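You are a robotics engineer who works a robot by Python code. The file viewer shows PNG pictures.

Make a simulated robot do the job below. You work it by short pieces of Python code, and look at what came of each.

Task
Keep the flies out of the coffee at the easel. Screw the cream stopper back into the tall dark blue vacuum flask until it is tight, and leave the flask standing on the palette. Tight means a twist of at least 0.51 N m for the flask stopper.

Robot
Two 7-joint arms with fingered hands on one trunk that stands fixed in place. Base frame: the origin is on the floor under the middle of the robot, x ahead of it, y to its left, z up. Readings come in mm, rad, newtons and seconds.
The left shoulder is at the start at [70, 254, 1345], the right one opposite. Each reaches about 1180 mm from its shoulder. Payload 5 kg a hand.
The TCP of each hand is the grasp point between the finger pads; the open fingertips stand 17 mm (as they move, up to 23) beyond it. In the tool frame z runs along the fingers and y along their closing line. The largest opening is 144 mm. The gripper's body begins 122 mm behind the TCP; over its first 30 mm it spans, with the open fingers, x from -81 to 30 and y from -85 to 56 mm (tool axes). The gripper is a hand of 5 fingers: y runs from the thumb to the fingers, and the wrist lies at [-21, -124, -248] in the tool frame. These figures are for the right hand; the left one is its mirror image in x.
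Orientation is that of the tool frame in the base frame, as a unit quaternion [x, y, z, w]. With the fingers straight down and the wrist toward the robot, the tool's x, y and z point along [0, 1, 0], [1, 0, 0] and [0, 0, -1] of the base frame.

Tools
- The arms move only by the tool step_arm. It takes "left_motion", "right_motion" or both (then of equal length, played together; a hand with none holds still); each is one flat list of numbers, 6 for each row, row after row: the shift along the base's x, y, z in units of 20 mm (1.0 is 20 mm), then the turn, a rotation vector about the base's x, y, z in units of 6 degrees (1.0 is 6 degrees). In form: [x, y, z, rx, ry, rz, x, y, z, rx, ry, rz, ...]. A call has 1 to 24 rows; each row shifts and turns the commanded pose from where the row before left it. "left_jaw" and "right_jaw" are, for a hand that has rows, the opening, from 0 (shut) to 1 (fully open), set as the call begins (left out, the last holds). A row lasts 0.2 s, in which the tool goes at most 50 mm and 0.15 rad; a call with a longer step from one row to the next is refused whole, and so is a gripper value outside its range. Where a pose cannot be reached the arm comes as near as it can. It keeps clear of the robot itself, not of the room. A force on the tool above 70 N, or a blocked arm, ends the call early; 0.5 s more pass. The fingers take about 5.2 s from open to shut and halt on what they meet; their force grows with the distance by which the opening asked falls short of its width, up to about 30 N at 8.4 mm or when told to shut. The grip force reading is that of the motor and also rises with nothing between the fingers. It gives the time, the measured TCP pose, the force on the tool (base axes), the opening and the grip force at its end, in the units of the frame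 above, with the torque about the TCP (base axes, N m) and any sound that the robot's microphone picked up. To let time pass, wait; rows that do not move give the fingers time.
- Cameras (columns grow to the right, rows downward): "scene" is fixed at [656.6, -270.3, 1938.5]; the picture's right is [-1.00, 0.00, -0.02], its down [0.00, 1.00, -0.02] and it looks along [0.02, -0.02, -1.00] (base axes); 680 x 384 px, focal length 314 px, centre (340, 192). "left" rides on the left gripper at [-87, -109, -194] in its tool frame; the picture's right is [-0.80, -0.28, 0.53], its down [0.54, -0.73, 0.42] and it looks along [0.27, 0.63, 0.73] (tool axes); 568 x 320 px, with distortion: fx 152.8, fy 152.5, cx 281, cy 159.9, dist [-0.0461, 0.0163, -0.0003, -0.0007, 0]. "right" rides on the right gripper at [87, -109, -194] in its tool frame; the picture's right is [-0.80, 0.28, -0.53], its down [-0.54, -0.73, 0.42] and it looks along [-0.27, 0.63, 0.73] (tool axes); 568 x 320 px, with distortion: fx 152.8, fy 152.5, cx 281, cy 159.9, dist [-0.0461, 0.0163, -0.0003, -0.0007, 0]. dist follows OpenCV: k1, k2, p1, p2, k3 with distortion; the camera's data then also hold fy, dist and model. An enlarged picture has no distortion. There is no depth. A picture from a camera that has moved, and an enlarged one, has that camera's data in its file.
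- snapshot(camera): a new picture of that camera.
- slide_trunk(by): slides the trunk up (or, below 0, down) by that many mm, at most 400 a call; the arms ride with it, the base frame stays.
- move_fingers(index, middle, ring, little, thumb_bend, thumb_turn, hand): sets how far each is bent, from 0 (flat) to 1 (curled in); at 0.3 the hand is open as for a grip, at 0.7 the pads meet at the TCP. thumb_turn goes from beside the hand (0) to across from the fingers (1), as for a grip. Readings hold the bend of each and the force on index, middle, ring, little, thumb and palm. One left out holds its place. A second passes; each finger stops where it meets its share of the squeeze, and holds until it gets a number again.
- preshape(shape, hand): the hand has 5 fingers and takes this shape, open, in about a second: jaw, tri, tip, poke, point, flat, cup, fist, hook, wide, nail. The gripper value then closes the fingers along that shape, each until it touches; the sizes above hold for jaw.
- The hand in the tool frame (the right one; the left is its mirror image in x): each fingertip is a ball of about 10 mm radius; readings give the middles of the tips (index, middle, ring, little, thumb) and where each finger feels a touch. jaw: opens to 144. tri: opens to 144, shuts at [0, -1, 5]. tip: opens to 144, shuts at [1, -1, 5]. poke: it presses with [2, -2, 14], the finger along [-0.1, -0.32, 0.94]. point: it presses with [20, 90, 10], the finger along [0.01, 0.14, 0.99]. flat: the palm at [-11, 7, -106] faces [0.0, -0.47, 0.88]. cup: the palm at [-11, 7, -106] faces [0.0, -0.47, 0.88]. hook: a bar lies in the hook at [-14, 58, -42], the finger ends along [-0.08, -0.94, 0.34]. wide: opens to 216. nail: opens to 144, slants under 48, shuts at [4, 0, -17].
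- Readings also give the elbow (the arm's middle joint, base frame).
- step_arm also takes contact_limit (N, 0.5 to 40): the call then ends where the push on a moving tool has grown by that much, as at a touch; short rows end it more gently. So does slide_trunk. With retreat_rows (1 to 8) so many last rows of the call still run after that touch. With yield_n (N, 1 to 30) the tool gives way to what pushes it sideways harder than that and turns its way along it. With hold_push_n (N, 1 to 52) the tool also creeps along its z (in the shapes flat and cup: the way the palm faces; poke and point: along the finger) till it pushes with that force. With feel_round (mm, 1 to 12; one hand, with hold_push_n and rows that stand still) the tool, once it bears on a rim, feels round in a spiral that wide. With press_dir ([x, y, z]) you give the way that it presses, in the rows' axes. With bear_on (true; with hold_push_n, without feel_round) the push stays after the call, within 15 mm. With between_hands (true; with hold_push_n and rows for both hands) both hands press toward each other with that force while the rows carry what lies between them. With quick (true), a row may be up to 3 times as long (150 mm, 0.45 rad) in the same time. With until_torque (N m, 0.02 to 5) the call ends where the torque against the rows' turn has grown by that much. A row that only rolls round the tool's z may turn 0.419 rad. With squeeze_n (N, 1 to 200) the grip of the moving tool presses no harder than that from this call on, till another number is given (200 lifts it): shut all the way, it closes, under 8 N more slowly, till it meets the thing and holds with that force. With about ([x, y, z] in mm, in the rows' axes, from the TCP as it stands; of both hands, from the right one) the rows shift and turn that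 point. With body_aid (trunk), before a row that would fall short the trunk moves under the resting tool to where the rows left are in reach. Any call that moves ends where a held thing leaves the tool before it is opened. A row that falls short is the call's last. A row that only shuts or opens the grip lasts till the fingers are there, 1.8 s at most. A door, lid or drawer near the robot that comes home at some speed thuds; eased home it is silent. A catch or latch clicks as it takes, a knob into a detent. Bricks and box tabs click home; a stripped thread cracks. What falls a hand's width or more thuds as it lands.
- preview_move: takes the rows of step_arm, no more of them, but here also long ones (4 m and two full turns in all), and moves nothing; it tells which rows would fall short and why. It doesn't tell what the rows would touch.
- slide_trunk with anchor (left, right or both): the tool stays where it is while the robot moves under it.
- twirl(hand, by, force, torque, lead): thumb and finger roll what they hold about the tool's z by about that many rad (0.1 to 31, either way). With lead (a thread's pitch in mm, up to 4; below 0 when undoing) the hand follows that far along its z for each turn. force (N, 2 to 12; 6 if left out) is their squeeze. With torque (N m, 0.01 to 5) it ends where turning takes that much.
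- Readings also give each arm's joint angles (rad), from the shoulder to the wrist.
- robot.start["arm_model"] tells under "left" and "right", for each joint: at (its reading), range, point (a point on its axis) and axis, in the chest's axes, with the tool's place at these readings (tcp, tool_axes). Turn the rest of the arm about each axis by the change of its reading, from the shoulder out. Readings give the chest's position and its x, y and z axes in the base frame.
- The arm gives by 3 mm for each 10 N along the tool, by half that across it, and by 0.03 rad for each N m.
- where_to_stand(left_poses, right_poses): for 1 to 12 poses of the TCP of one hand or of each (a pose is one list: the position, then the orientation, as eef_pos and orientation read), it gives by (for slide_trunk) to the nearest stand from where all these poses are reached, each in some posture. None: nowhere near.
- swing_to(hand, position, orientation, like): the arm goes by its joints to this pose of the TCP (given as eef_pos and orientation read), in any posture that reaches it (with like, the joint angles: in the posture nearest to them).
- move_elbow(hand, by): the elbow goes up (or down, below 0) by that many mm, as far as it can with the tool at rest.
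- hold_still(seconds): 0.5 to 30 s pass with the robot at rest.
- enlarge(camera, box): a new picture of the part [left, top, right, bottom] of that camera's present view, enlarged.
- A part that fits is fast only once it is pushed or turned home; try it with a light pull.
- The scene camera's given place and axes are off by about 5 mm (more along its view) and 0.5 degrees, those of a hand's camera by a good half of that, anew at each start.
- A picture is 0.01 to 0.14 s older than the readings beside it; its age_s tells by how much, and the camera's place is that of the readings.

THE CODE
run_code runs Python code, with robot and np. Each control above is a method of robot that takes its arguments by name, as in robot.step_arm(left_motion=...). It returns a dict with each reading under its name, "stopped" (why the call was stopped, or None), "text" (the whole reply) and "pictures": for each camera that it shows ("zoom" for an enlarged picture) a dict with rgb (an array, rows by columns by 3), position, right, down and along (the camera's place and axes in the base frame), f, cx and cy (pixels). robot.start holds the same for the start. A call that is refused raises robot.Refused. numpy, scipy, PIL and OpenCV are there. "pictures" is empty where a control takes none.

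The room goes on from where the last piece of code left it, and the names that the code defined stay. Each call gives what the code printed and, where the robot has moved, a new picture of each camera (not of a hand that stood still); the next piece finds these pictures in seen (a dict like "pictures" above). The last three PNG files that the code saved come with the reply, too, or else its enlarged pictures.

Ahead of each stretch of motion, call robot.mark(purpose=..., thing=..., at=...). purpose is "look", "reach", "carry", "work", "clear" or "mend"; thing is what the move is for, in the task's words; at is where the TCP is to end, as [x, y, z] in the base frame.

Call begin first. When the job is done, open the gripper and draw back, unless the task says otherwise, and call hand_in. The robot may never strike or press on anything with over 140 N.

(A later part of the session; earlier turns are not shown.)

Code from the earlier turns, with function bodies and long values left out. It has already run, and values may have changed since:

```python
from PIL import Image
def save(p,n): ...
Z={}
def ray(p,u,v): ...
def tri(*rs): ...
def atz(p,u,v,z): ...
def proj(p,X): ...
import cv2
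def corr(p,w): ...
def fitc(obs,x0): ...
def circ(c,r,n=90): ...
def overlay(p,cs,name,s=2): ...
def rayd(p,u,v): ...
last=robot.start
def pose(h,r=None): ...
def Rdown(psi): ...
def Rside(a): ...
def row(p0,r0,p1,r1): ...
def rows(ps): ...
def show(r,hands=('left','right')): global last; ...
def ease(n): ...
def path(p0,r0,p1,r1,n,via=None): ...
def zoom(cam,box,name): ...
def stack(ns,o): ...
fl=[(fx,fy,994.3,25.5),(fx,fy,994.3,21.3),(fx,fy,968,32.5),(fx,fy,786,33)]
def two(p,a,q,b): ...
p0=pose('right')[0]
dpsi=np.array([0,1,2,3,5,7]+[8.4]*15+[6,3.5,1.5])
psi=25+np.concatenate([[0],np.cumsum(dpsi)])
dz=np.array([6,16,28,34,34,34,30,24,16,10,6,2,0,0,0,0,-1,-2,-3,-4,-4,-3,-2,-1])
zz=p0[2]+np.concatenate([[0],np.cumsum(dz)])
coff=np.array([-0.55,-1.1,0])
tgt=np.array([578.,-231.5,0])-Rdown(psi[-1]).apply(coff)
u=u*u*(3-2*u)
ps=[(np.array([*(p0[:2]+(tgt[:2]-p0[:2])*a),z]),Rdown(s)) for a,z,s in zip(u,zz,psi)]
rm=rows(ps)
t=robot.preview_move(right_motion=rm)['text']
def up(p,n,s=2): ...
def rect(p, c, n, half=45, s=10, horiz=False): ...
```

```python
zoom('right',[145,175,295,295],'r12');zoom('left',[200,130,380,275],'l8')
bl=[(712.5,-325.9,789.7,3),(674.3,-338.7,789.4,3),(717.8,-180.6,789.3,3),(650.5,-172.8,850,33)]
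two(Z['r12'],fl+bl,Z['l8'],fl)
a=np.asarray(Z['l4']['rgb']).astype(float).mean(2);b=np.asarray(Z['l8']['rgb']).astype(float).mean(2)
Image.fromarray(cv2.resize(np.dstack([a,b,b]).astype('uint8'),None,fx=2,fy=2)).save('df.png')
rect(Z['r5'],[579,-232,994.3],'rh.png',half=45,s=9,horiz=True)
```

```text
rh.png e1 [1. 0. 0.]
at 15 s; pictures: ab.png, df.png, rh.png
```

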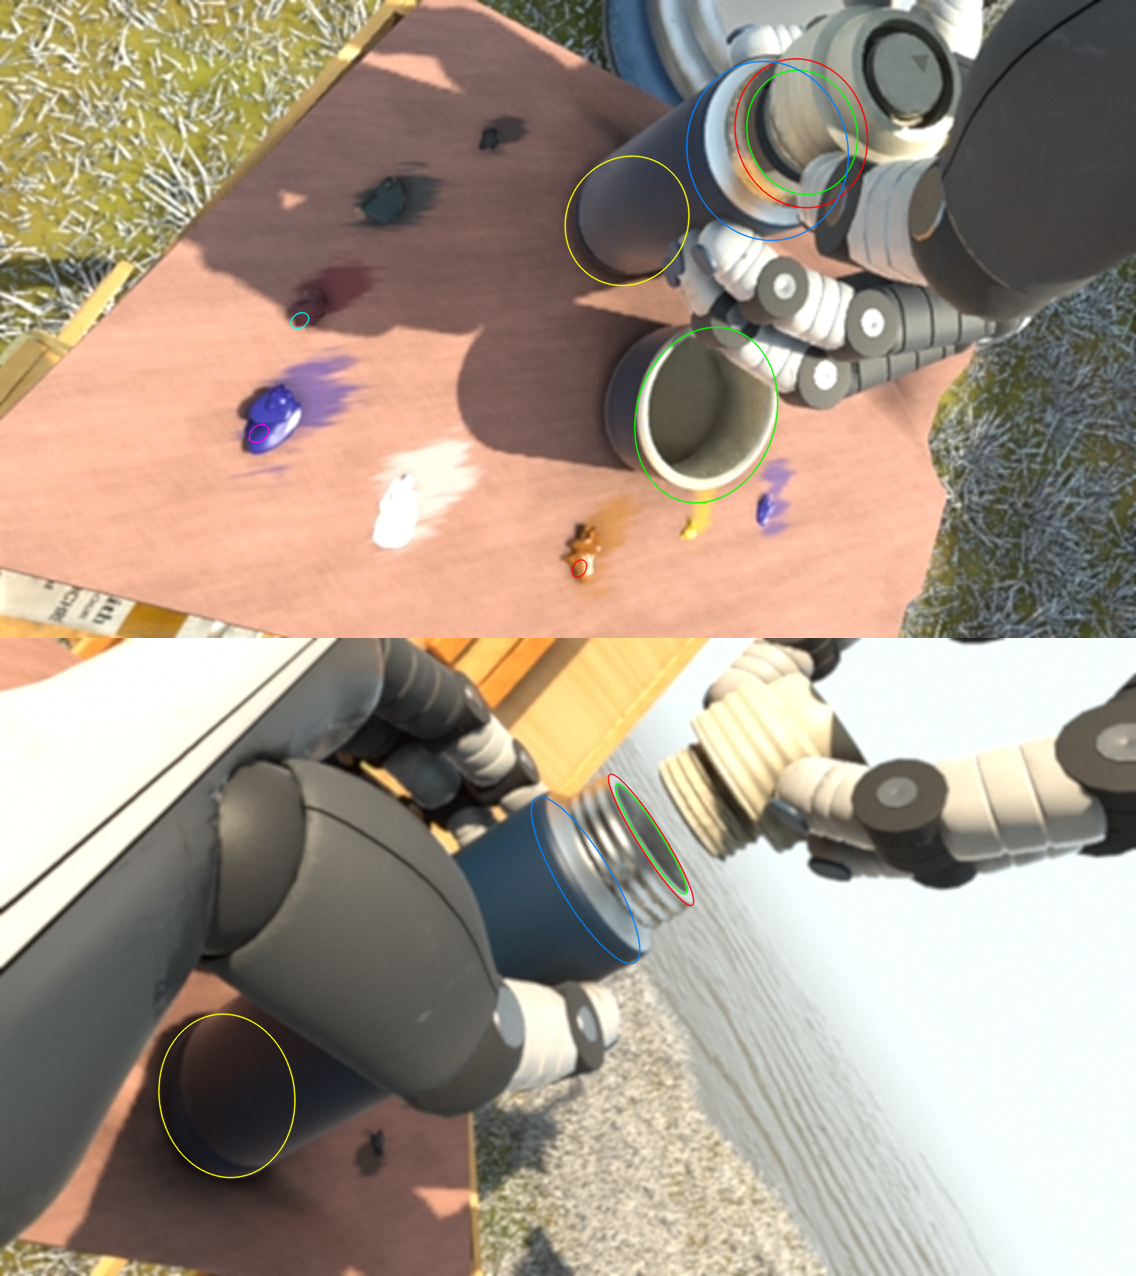

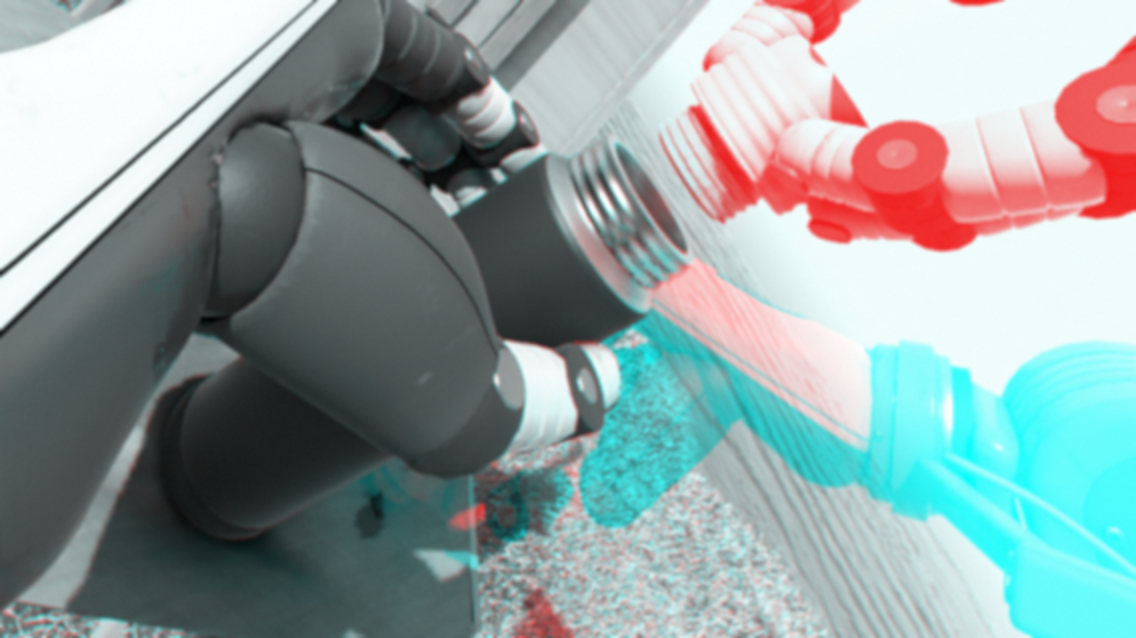

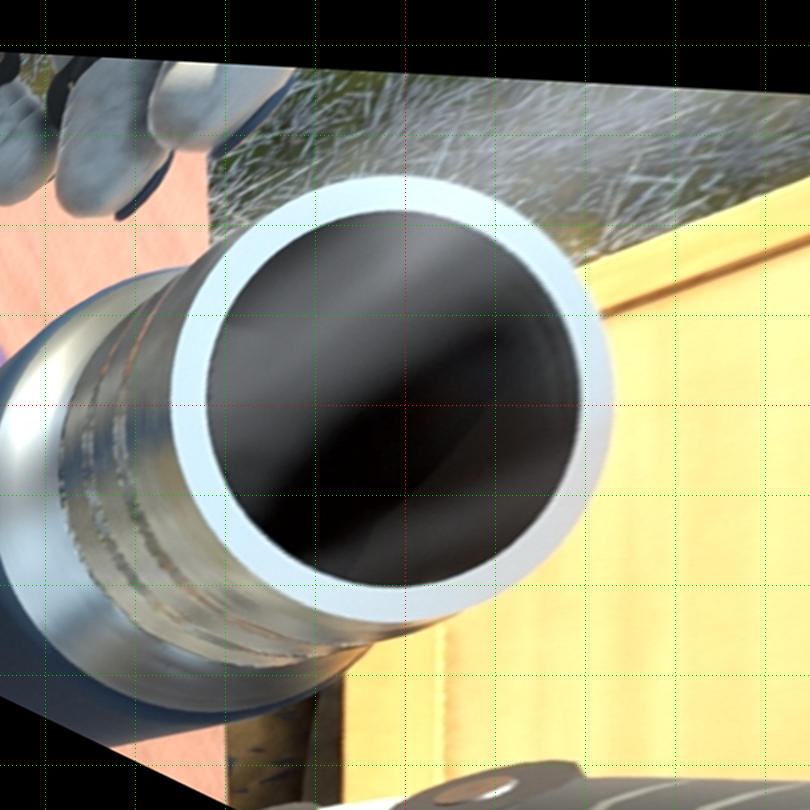

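```python
robot.mark(purpose='carry',thing='cream stopper',at=[573,-229,1018])
d=np.array([[-1.5,1.4,-1.5],[-1.6,1.5,-3],[-0.7,0.6,-3]]+[[0,0,-2.5]]*4+[[0,0,-2]]*8)
rm=np.hstack([d/20,np.zeros((len(d),3))]).ravel().tolist()
show(robot.step_arm(right_motion=rm,contact_limit=4))
def look():
    p=zoom('left',[270,125,370,215],'l');rect(p,[576,-229,1010],'lv.png',half=50,s=9)
    q=zoom('right',[225,160,315,250],'r');up(q,'rv.png')
look()
```

```text
t 18.4 stopped stopped in row 13 (right hand): the force on the tool changed by as much as was asked; the commanded pose now lies on the row's line, as far along as the tool got
left [ 579.7 -232.5  944.7] rel [-9.018e+01 -3.000e-02  1.500e+01] F [-0.4, -1.1, 0.4] M [0.06, -0.13, 0.04] w 51.8 gf 29.7 ff [15.7, 8.9, 4.0, 2.0, 29.0, 0.0]
   tips [[-8.3, 35.8, 6.1], [15.9, 36.1, 5.6], [38.6, 36.8, 0.2], [61.4, 33.9, -17.3], [0.4, -42.0, 3.7]] q [-0.134, -0.024, -0.62, 1.852, 0.274, -0.19, 1.204]
right [ 574.1 -229.7 1022.4] rel [  -0.     -0.49 -179.92] F [0.4, 0.0, 0.6] M [0.03, 0.21, -0.03] w 39.8 gf 30.0 ff [14.6, 14.9, 0.0, 0.0, 30.0, 0.1]
   tips [[13.1, 28.8, 6.1], [-12.4, 28.7, 5.2], [-35.5, -7.2, -93.0], [-53.4, -7.5, -100.1], [1.3, -34.6, 4.3]] q [1.492, 0.754, -1.625, 1.751, 2.049, -1.824, -2.096]
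  * left_touch [[-9.2, 28.7, 4.9], [15.2, 29.1, 5.4], [38.7, 29.0, -1.1], [60.9, 26.9, -14.8], [0.5, -34.7, 1.2]]
  * right_touch [[9.7, 22.8, 6.0], [-10.7, 22.5, 4.7], None, None, [1.1, -27.2, 3.7]]
  * right joints allow a turn about the tool's z of [4.712, -1.047]
  * stopped in row 13 (right hand) the force on the tool changed by as much as was asked; the commanded pose now lies on the row's line, as far along as the tool got
lv.png e1 [-0.714 -0.7    0.   ]
at 18 s; pictures: scene, right, lv.png, rv.png
```

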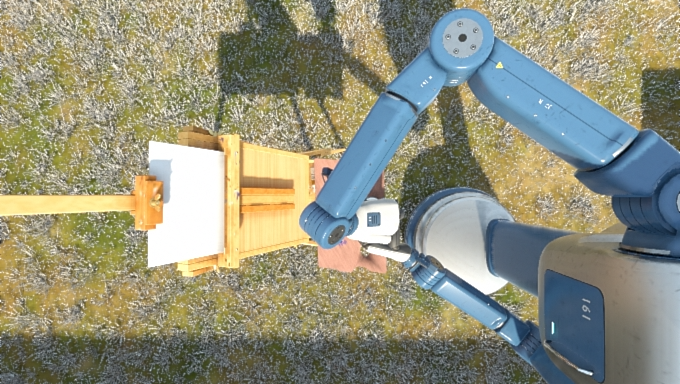

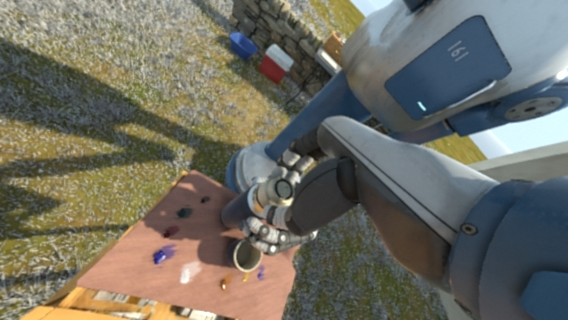

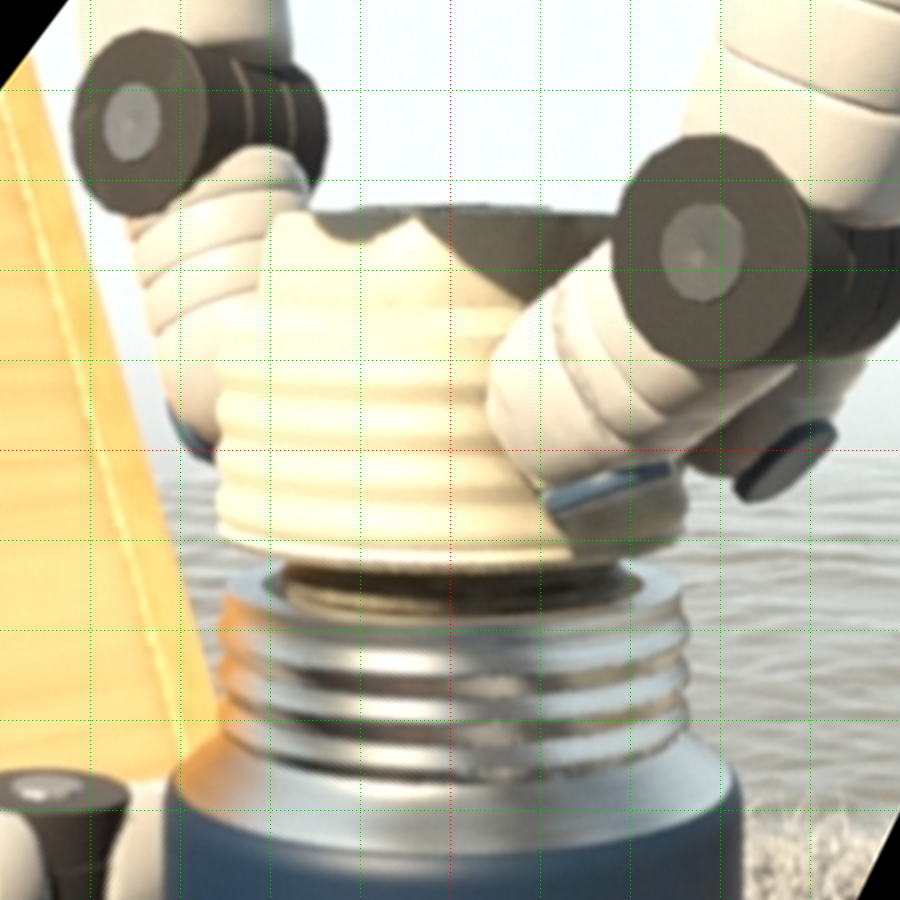

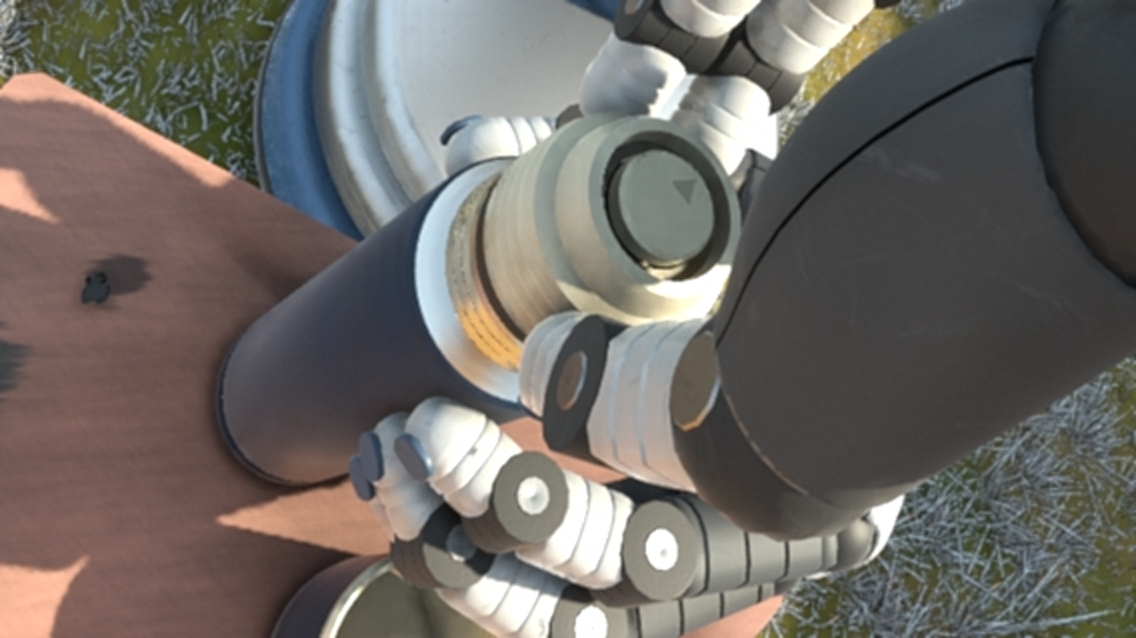

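```python
coff=np.array([-0.3,-1.2,0])
def turn(degs,**kw):
    rm=[v for a in degs for v in (0,0,0,0,0,-a/6)]
    r=robot.step_arm(right_motion=rm,about=[float(v) for v in pose('right')[1].apply(coff)],**kw);show(r);return r
robot.mark(purpose='work',thing='cream stopper',at=[575,-229,1018])
r=turn([4,8]+[10]*16+[8,4],hold_push_n=5,until_torque=0.5)
look()
```

```text
t 22.9 stopped None
left [ 580.2 -230.8  945.9] rel [-9.016e+01  8.000e-02  1.488e+01] F [-0.8, 1.0, 0.6] M [0.02, -0.09, -0.04] w 52.2 gf 30.2 ff [16.2, 8.8, 3.5, 2.1, 28.1, 0.1]
   tips [[-8.3, 35.8, 6.1], [15.9, 36.1, 5.6], [38.6, 36.8, 0.2], [59.9, 33.7, -16.8], [0.4, -42.0, 3.7]] q [-0.131, -0.021, -0.62, 1.852, 0.278, -0.192, 1.206]
right [ 577.7 -229.6 1018.9] rel [-0.07 -0.41 -3.97] F [0.4, -1.2, 5.6] M [-0.08, -0.18, 0.01] w 38.9 gf 29.4 ff [14.4, 15.1, 0.0, 0.1, 29.1, 0.1]
   tips [[13.1, 28.8, 6.1], [-12.4, 28.7, 5.2], [-35.5, -7.2, -93.0], [-53.4, -7.5, -100.1], [0.1, -35.2, 3.9]] q [1.281, 1.082, -1.478, 2.423, 0.707, -1.468, 1.44]
  * left_touch [[-9.1, 29.5, 5.0], [15.9, 28.8, 4.6], [39.2, 29.2, 0.3], [60.1, 27.5, -15.2], [-0.1, -34.8, 1.0]]
  * right_touch [[10.8, 22.9, 5.7], [-10.1, 23.0, 5.2], None, None, [0.2, -27.2, 3.4]]
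  * right joints allow a turn about the tool's z of [1.396, -4.363]
lv.png e1 [-0.716 -0.698  0.   ]
at 23 s; pictures: scene, right, lv.png, rv.png
```

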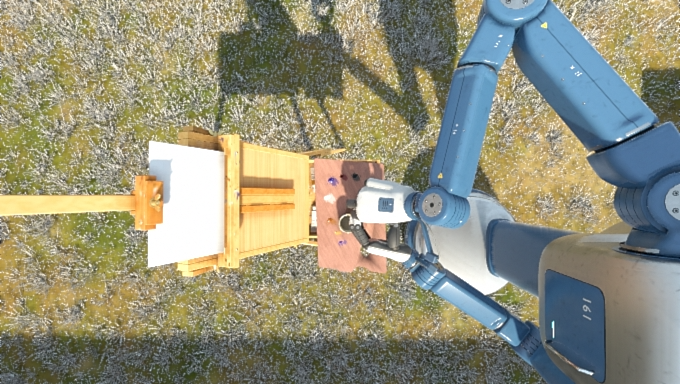

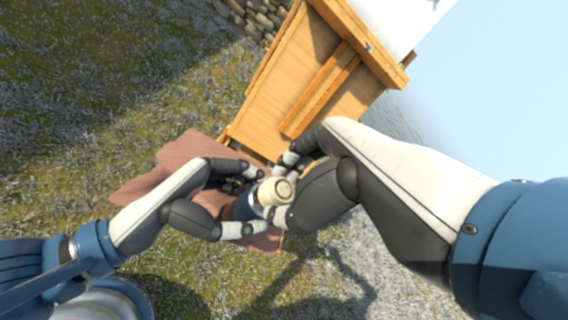

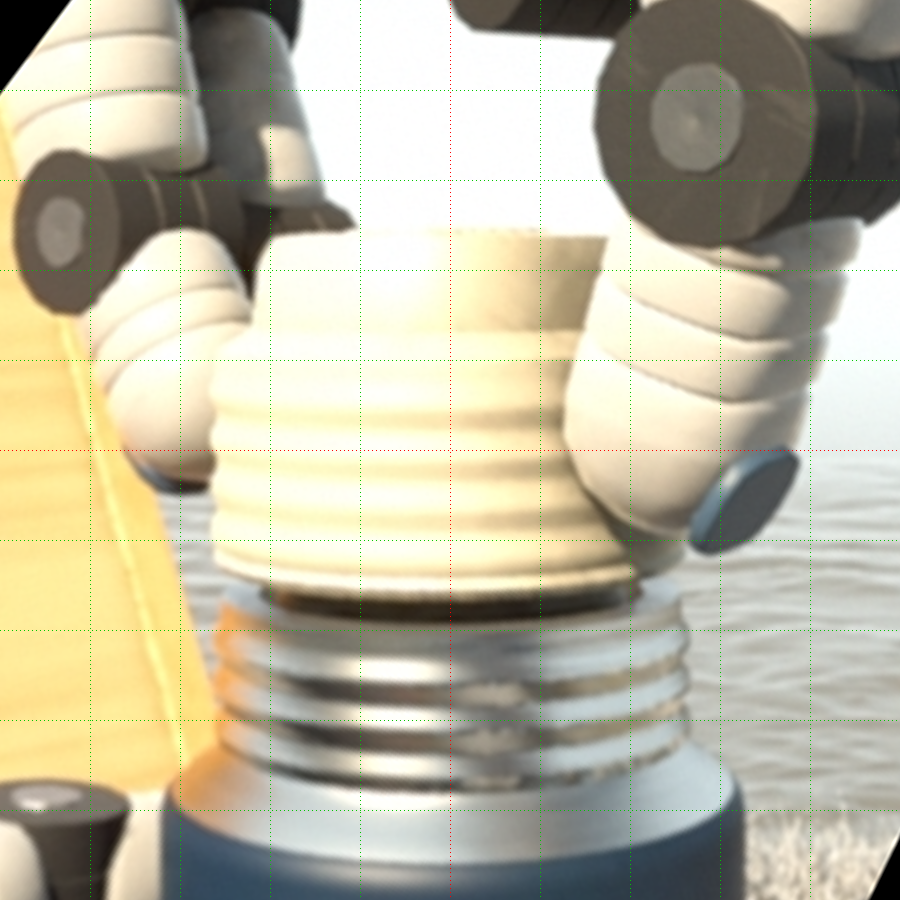

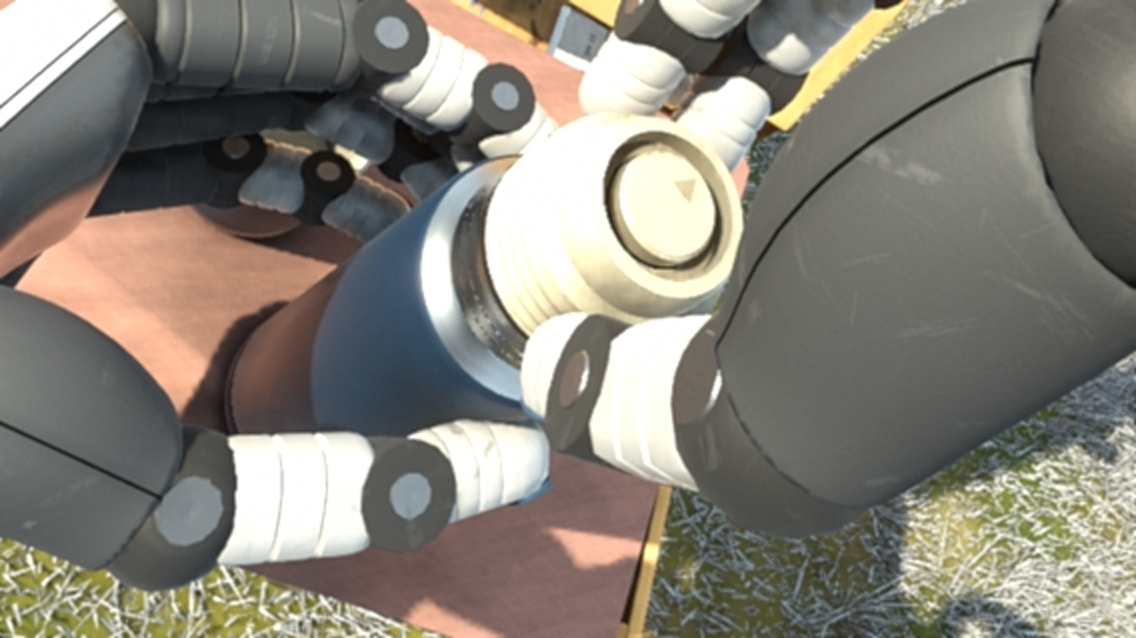

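```python
degs=[3]+[6]*10+[3]
print(robot.preview_move(right_motion=[v for a in degs for v in (0,0,0,0,0,-a/6)])['text'])
r=turn(degs,hold_push_n=5,until_torque=0.6)
look()
```

```text
every row is in reach
right fingertips at the last pose, as now bent (base frame): [[599.0, -251.0, 1010.0], [575.0, -260.0, 1011.0], [540.0, -234.0, 1109.0], [524.0, -239.0, 1116.0], [564.0, -196.0, 1012.0]]
t 25.8 stopped None
left [ 580.3 -230.9  945.8] rel [-9.016e+01  8.000e-02  1.488e+01] F [0.3, 1.2, 0.4] M [0.06, -0.11, -0.06] w 51.7 gf 29.4 ff [16.7, 9.0, 3.7, 2.4, 28.3, 0.1]
   tips [[-8.3, 35.8, 6.1], [15.9, 36.1, 5.6], [38.6, 36.8, 0.2], [59.9, 33.7, -16.8], [0.4, -42.0, 3.7]] q [-0.133, -0.023, -0.62, 1.852, 0.276, -0.192, 1.204]
right [ 576.1 -230.6 1016.9] rel [ -0.21  -0.54 -69.85] F [-1.4, -1.6, 2.6] M [-0.16, 0.02, 0.05] w 38.9 gf 30.3 ff [15.2, 13.9, 0.0, 0.0, 28.9, 0.0]
   tips [[13.1, 28.8, 6.1], [-12.4, 28.7, 5.2], [-35.5, -7.2, -93.0], [-53.4, -7.5, -100.1], [1.0, -34.4, 4.0]] q [1.532, 0.731, -1.726, 2.215, 1.15, -2.04, 2.662]
  * left_touch [[-9.1, 29.1, 4.8], [16.2, 28.6, 4.6], [39.1, 29.0, 0.6], [60.1, 26.5, -15.0], [-0.3, -35.5, 2.0]]
  * right_touch [[10.7, 22.5, 5.5], [-9.9, 21.2, 4.7], None, None, [1.4, -26.8, 3.4]]
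  * right joints allow a turn about the tool's z of [0.349, -5.411]
lv.png e1 [-0.716 -0.698  0.   ]
at 26 s; pictures: scene, right, lv.png, rv.png
```

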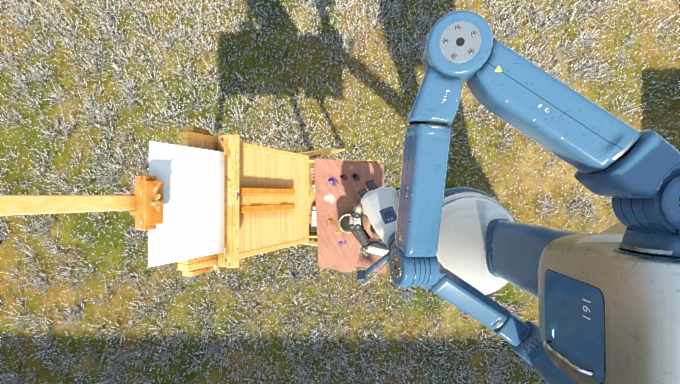

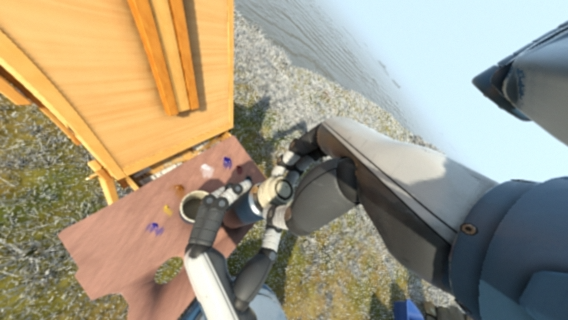

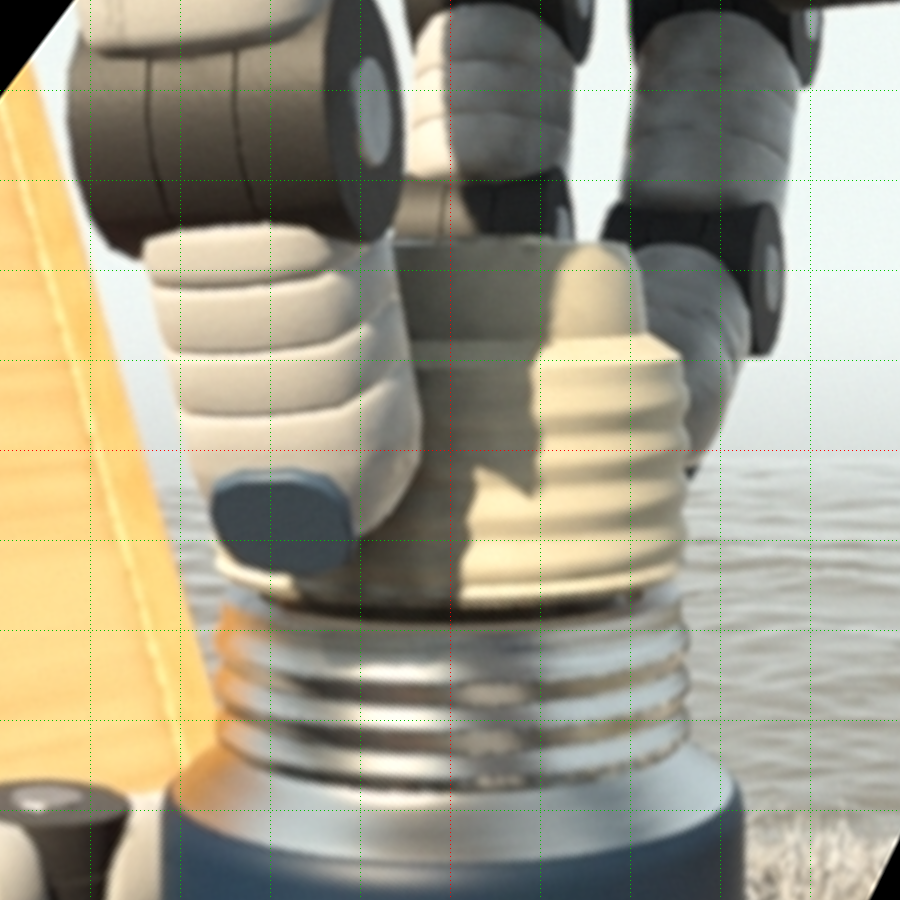

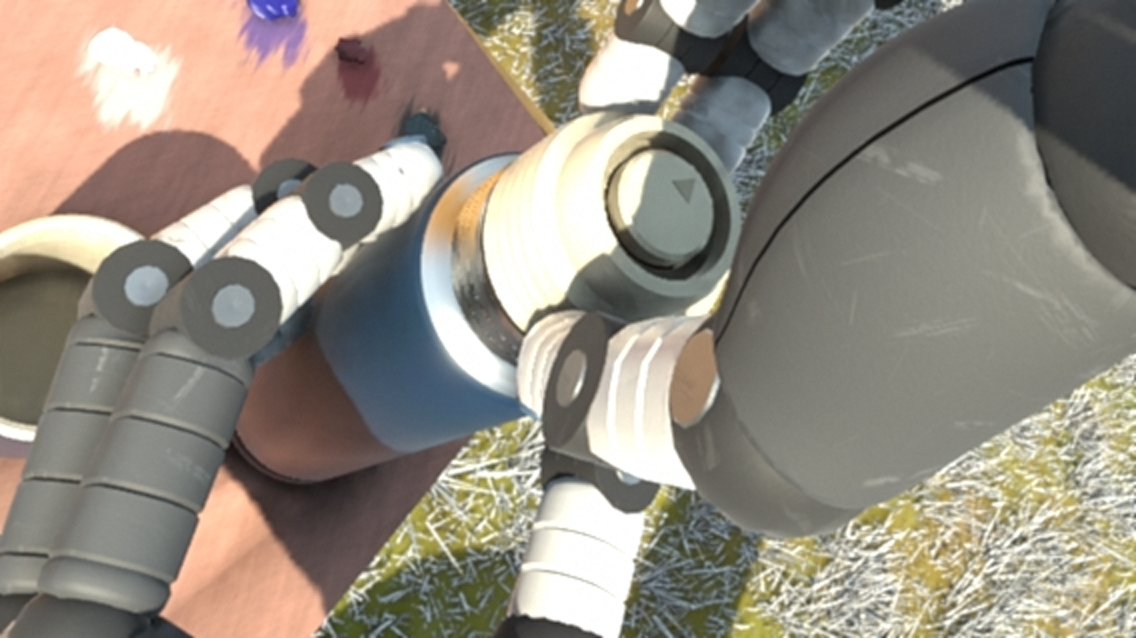

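```python
robot.mark(purpose='work',thing='cream stopper',at=[575,-230,1017])
degs=[0,5,11]+[16]*10+[13,8,3]
rm=[v for a in degs for v in (0,0,0,0,0,a/6)]
show(robot.step_arm(right_motion=rm,right_jaw=0.5,about=[float(v) for v in pose('right')[1].apply(coff)]))
p=zoom('left',[270,125,370,215],'l');rect(p,[576,-229,1010],'lo.png',half=50,s=9)
if last['stopped'] is None:
    show(robot.step_arm(right_motion=[0]*6,right_jaw=0))
look()
```

```text
t 31.5 stopped None
left [ 580.4 -231.2  946.1] rel [-90.21  -0.26  15.  ] F [-0.1, -0.4, 2.4] M [0.1, -0.2, 0.02] w 52.0 gf 30.1 ff [17.4, 8.4, 3.4, 1.9, 28.9, 0.1]
   tips [[-7.4, 34.7, 4.9], [15.9, 36.1, 5.6], [38.6, 36.8, 0.2], [60.8, 33.9, -16.9], [0.4, -42.0, 3.7]] q [-0.133, -0.024, -0.62, 1.854, 0.274, -0.19, 1.203]
right [ 573.9 -229.4 1016.2] rel [ -0.2   -0.54 129.88] F [0.7, -0.3, -1.2] M [0.04, 0.01, -0.01] w 71.5 gf 0.1 ff [0.1, 0.0, 0.0, 0.0, 0.0, 0.0]
   tips [[13.0, 45.5, 5.9], [-12.5, 45.9, 5.3], [-36.4, -10.2, -79.8], [-52.3, -12.0, -87.0], [-0.1, -47.8, 4.2]] q [1.578, 0.956, -1.749, 1.834, 2.189, -1.321, -1.529]
  * left_touch [[-7.7, 28.8, 5.2], [16.1, 29.0, 5.9], [38.6, 28.6, -1.2], [60.9, 27.1, -15.4], [0.2, -34.9, 1.3]]
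  * right joints allow a turn about the tool's z of [3.84, -1.92]
lo.png e1 [-0.715 -0.699  0.   ]
t 33.4 stopped None
left [ 580.3 -230.9  946.1] rel [-90.21  -0.26  15.  ] F [-0.3, 0.9, 1.1] M [0.09, -0.19, 0.03] w 52.0 gf 30.0 ff [16.8, 8.6, 3.4, 1.9, 29.1, 0.0]
   tips [[-8.1, 34.5, 4.9], [15.9, 36.1, 5.6], [40.0, 36.8, 0.3], [60.8, 33.9, -16.9], [0.4, -42.0, 3.7]] q [-0.134, -0.024, -0.618, 1.855, 0.274, -0.19, 1.203]
right [ 574.  -229.5 1015.9] rel [-8.0000e-02 -2.2000e-01  1.2988e+02] F [1.5, -0.7, 0.2] M [-0.01, -0.02, -0.09] w 42.2 gf 30.2 ff [13.1, 11.1, 0.1, 0.0, 27.4, 0.1]
   tips [[12.5, 29.7, 6.5], [-13.0, 30.6, 4.9], [-35.1, -9.9, -85.2], [-51.5, -9.9, -94.1], [-0.1, -34.8, 4.4]] q [1.58, 0.955, -1.751, 1.834, 2.185, -1.323, -1.525]
  * left_mean force [0.08, 0.16, 1.69]
  * left_touch [[-7.9, 28.5, 5.4], [15.9, 28.2, 4.6], [40.8, 29.0, -1.0], [60.5, 27.1, -14.2], [-0.6, -35.1, 0.9]]
  * right_mean force [0.14, -0.1, 0.19]
  * right_touch [[10.8, 22.5, 6.7], [-10.3, 22.8, 4.8], None, None, [-0.6, -27.4, 3.6]]
  * right joints allow a turn about the tool's z of [3.84, -1.92]
lv.png e1 [-0.716 -0.698  0.   ]
at 33 s; pictures: scene, right, lo.png, lv.png, rv.png
```

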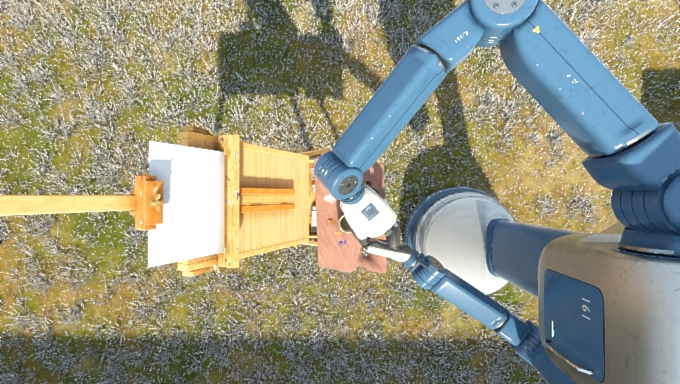

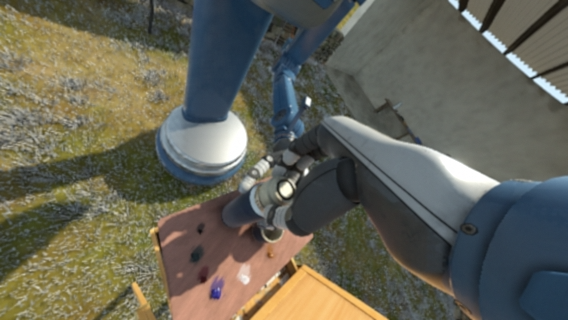

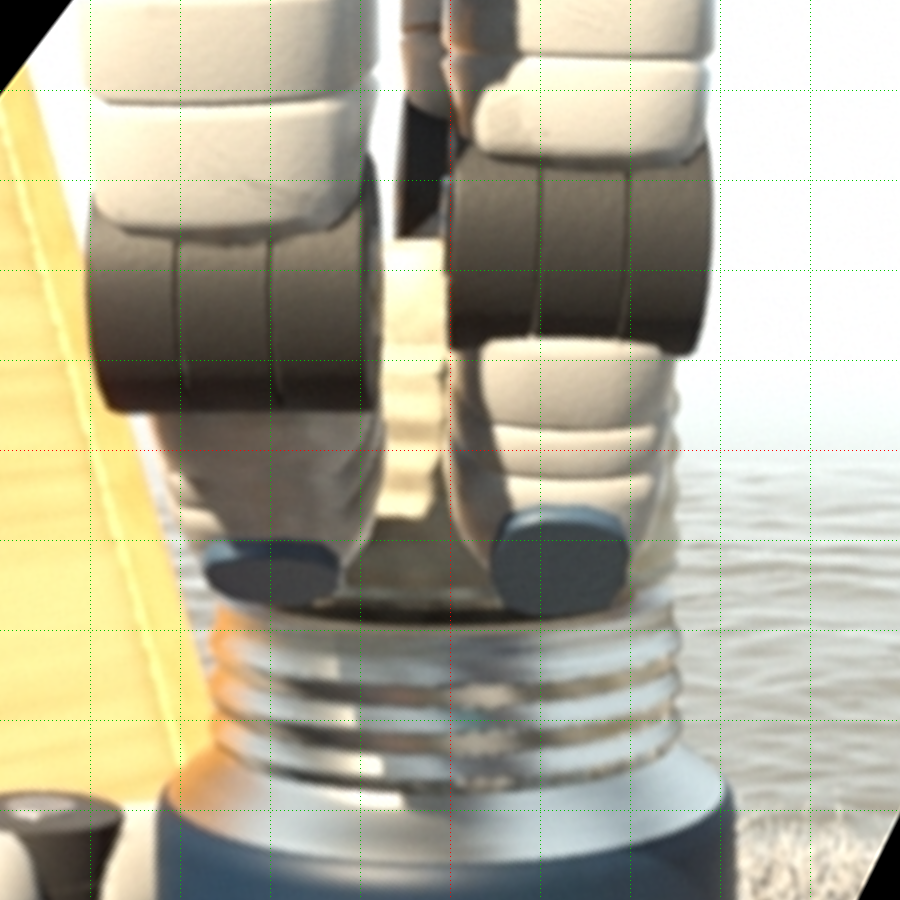

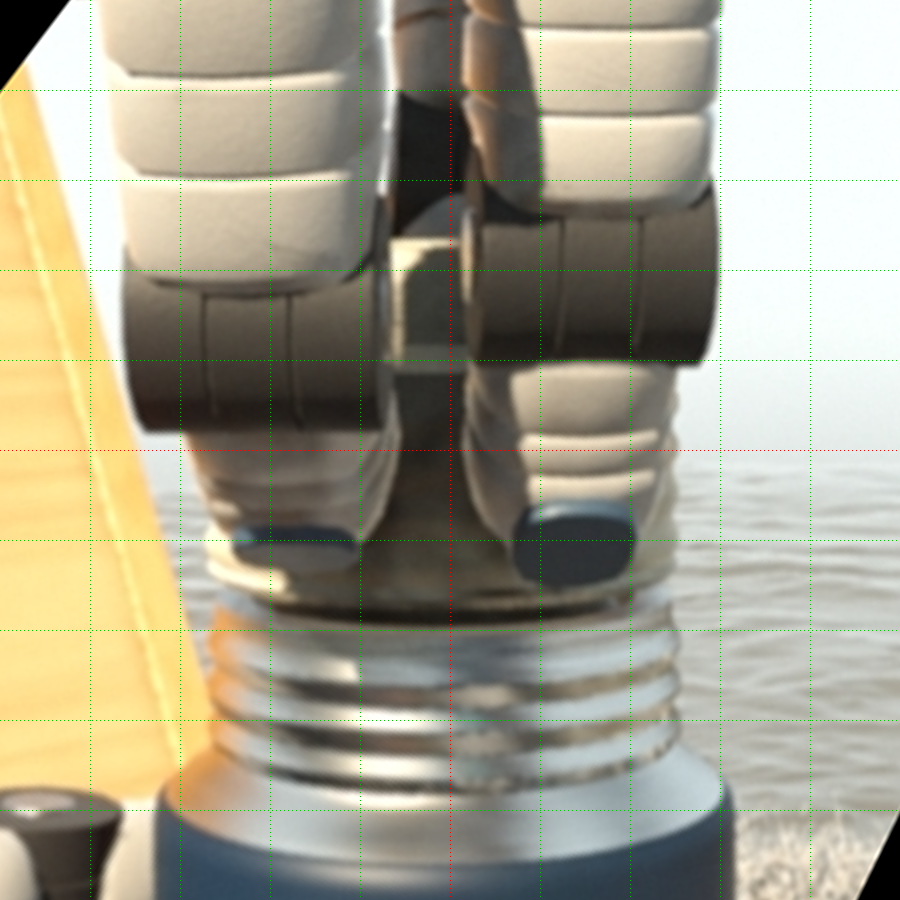

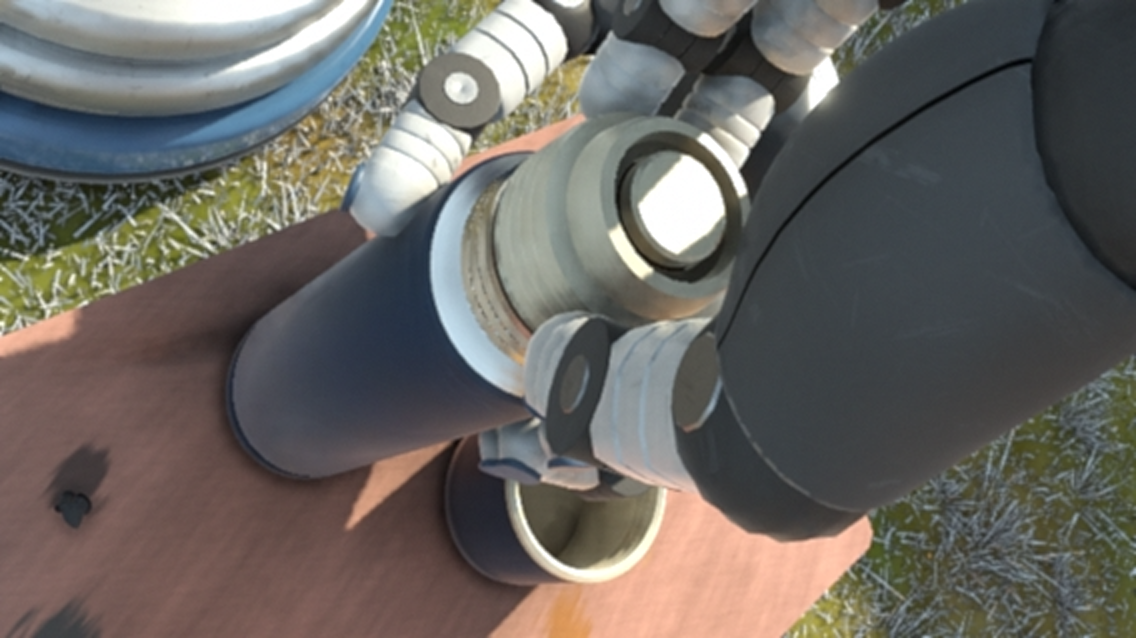

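```python
r=turn([3]+[6.5]*23,hold_push_n=4,until_torque=0.7)
look()
```

```text
t 38.9 stopped None
left [ 579.1 -230.7  944.9] rel [-90.01  -0.11  14.82] F [0.3, -0.6, 1.1] M [0.09, -0.13, -0.06] w 52.5 gf 30.6 ff [16.9, 8.7, 3.8, 2.1, 29.6, 0.1]
   tips [[-7.6, 35.0, 4.7], [15.9, 36.1, 5.6], [38.9, 35.7, -0.5], [60.8, 33.9, -16.9], [0.4, -42.0, 3.7]] q [-0.133, -0.024, -0.618, 1.854, 0.274, -0.195, 1.203]
right [ 577.9 -228.8 1014.2] rel [  0.13  -0.22 -22.43] F [1.8, 0.9, 3.0] M [0.03, 0.03, 0.06] w 41.7 gf 30.1 ff [15.1, 13.5, 0.1, 0.0, 28.2, 0.0]
   tips [[12.5, 29.7, 6.5], [-11.8, 29.5, 5.3], [-36.8, -6.2, -93.1], [-51.7, -8.4, -99.9], [-0.1, -34.8, 4.4]] q [1.433, 0.974, -1.653, 2.407, 0.74, -1.67, 1.829]
  * left_touch [[-8.1, 28.0, 5.2], [16.3, 27.9, 5.8], [38.9, 29.2, -0.2], [61.4, 27.8, -15.7], [-0.4, -34.3, 1.1]]
  * right_touch [[10.3, 22.8, 6.5], [-10.0, 23.8, 5.0], None, None, [0.3, -26.6, 3.8]]
  * right joints allow a turn about the tool's z of [1.222, -4.712]
lv.png e1 [-0.714 -0.7    0.   ]
at 39 s; pictures: scene, right, lv.png, rv.png
```

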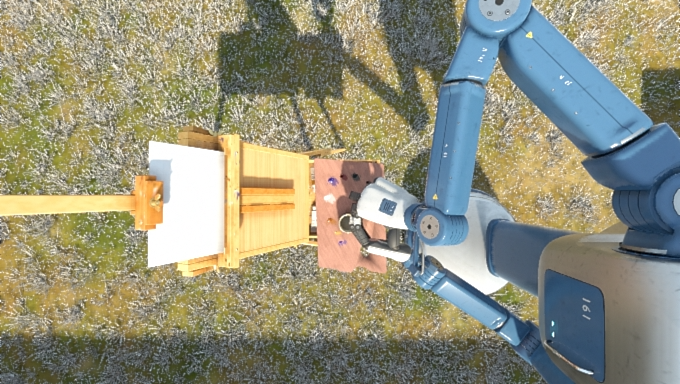

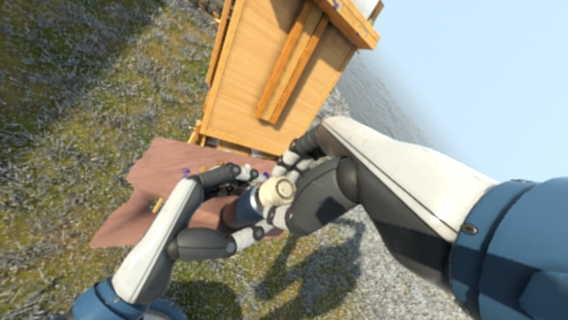

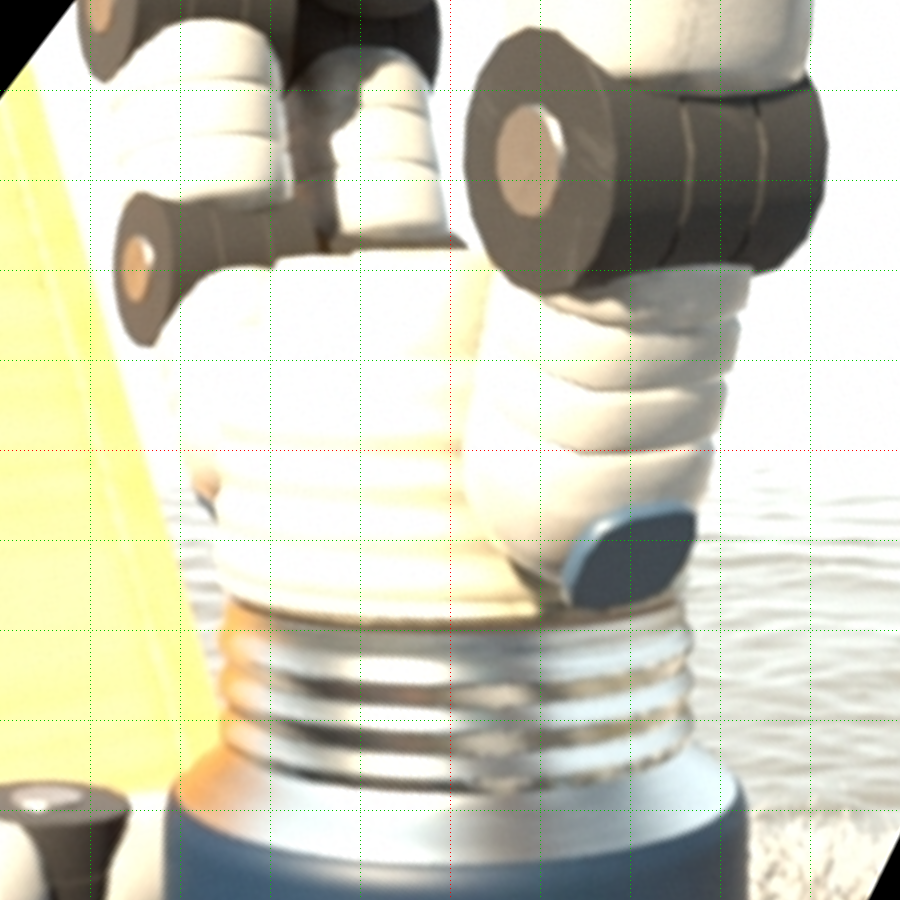

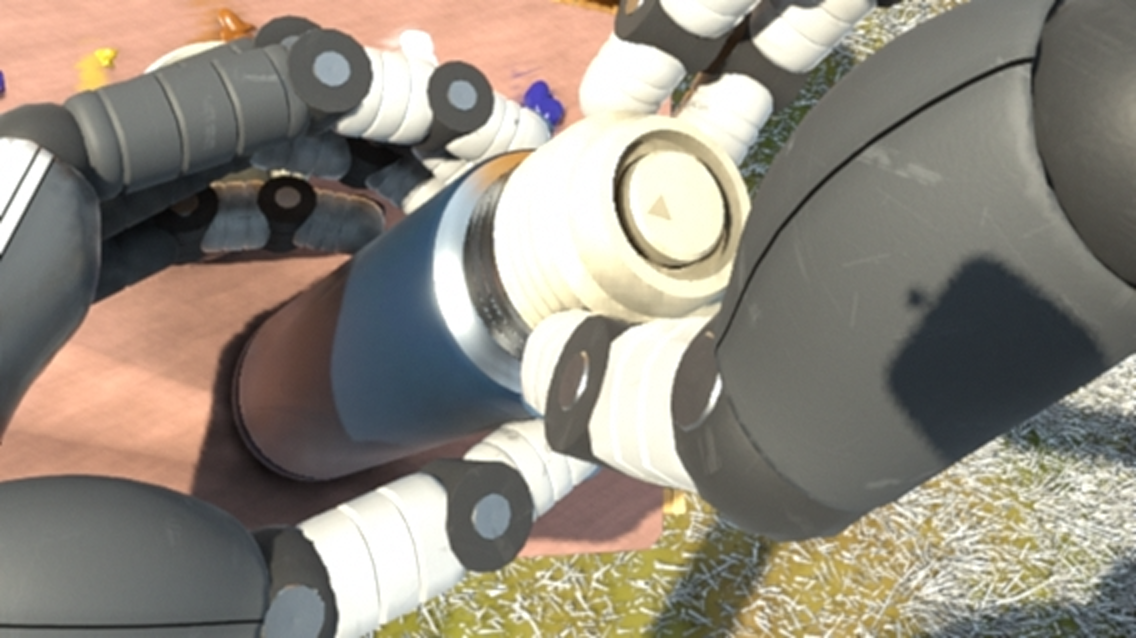

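```python
r=turn([2.5]*22,hold_push_n=4,until_torque=0.65)
print(r['text'][:400])
look()
```

```text
t 45.4 stopped stopped in row 20 (right hand): the torque grew by the amount asked; the commanded pose is now the measured one
left [ 579.  -233.2  945.1] rel [-89.95  -0.58  12.98] F [1.8, 0.1, -0.6] M [0.09, -0.17, -0.57] w 51.9 gf 29.4 ff [16.7, 8.0, 3.8, 2.9, 25.8, 0.0]
   tips [[-7.6, 35.0, 4.7], [15.9, 34.9, 6.2], [38.9, 35.7, -0.5], [60.8, 33.9, -16.9], [0.6, -40.8, 3.7]] q [-0.099, 0.01, -0.644, 1.848, 0.304, -0.194, 1.213]
right [ 576.8 -229.  1012.9] rel [ 1.100e-01 -2.000e-02 -6.868e+01] F [-0.9, 1.2, 1.5] M [0.03, 0.05, 0.55] w 41.3 gf 29.9 ff [17.8, 11.9, 0.0, 0.1, 29.6, 0.0]
   tips [[11.8, 29.3, 4.8], [-11.8, 29.5, 5.3], [-36.8, -6.2, -93.1], [-51.7, -8.4, -99.9], [1.1, -34.4, 3.7]] q [1.539, 0.738, -1.74, 2.224, 1.14, -2.016, 2.651]
  * left_touch [[-8.7, 27.8, 4.0], [16.6, 28.0, 4.4], [38.9, 27.7, -1.6], [60.0, 27.2, -16.2], [0.0, -33.0, 3.4]]
  * right_touch [[9.9, 21.7, 5.3], [-9.9, 22.7, 4.7], None, None, [1.3, -27.3, 3.4]]
  * right joints allow a turn about the tool's z of [0.349, -5.411]
  * stopped in row 20 (right hand) the torque grew by the amount asked; the commanded pose is now the measured one
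time: 45.4
left_eef_pos: [579.0, -233.2, 945.1]
left_orientation: [0.443, 0.551, -0.437, 0.555]
left_force: [1.8, 0.1, -0.6]
left_moment: [0.09, -0.17, -0.57]
left_gripper_width: 51.9
left_gripper_force: 29.4
left_shape: jaw
left_bend: [0.56, 0.56, 0.56, 0.58, 0.55, 1.0]
left_finger forces: [16.7, 8.0, 3.8, 2.9, 25.8, 0.0]
left_fingertips: [[-7.6, 35.0, 4.7], [15.9, 34.9, 6.2], [38.9, 35.7, -0.5],
lv.png e1 [-0.729 -0.684  0.   ]
at 45 s; pictures: scene, right, lv.png, rv.png
```

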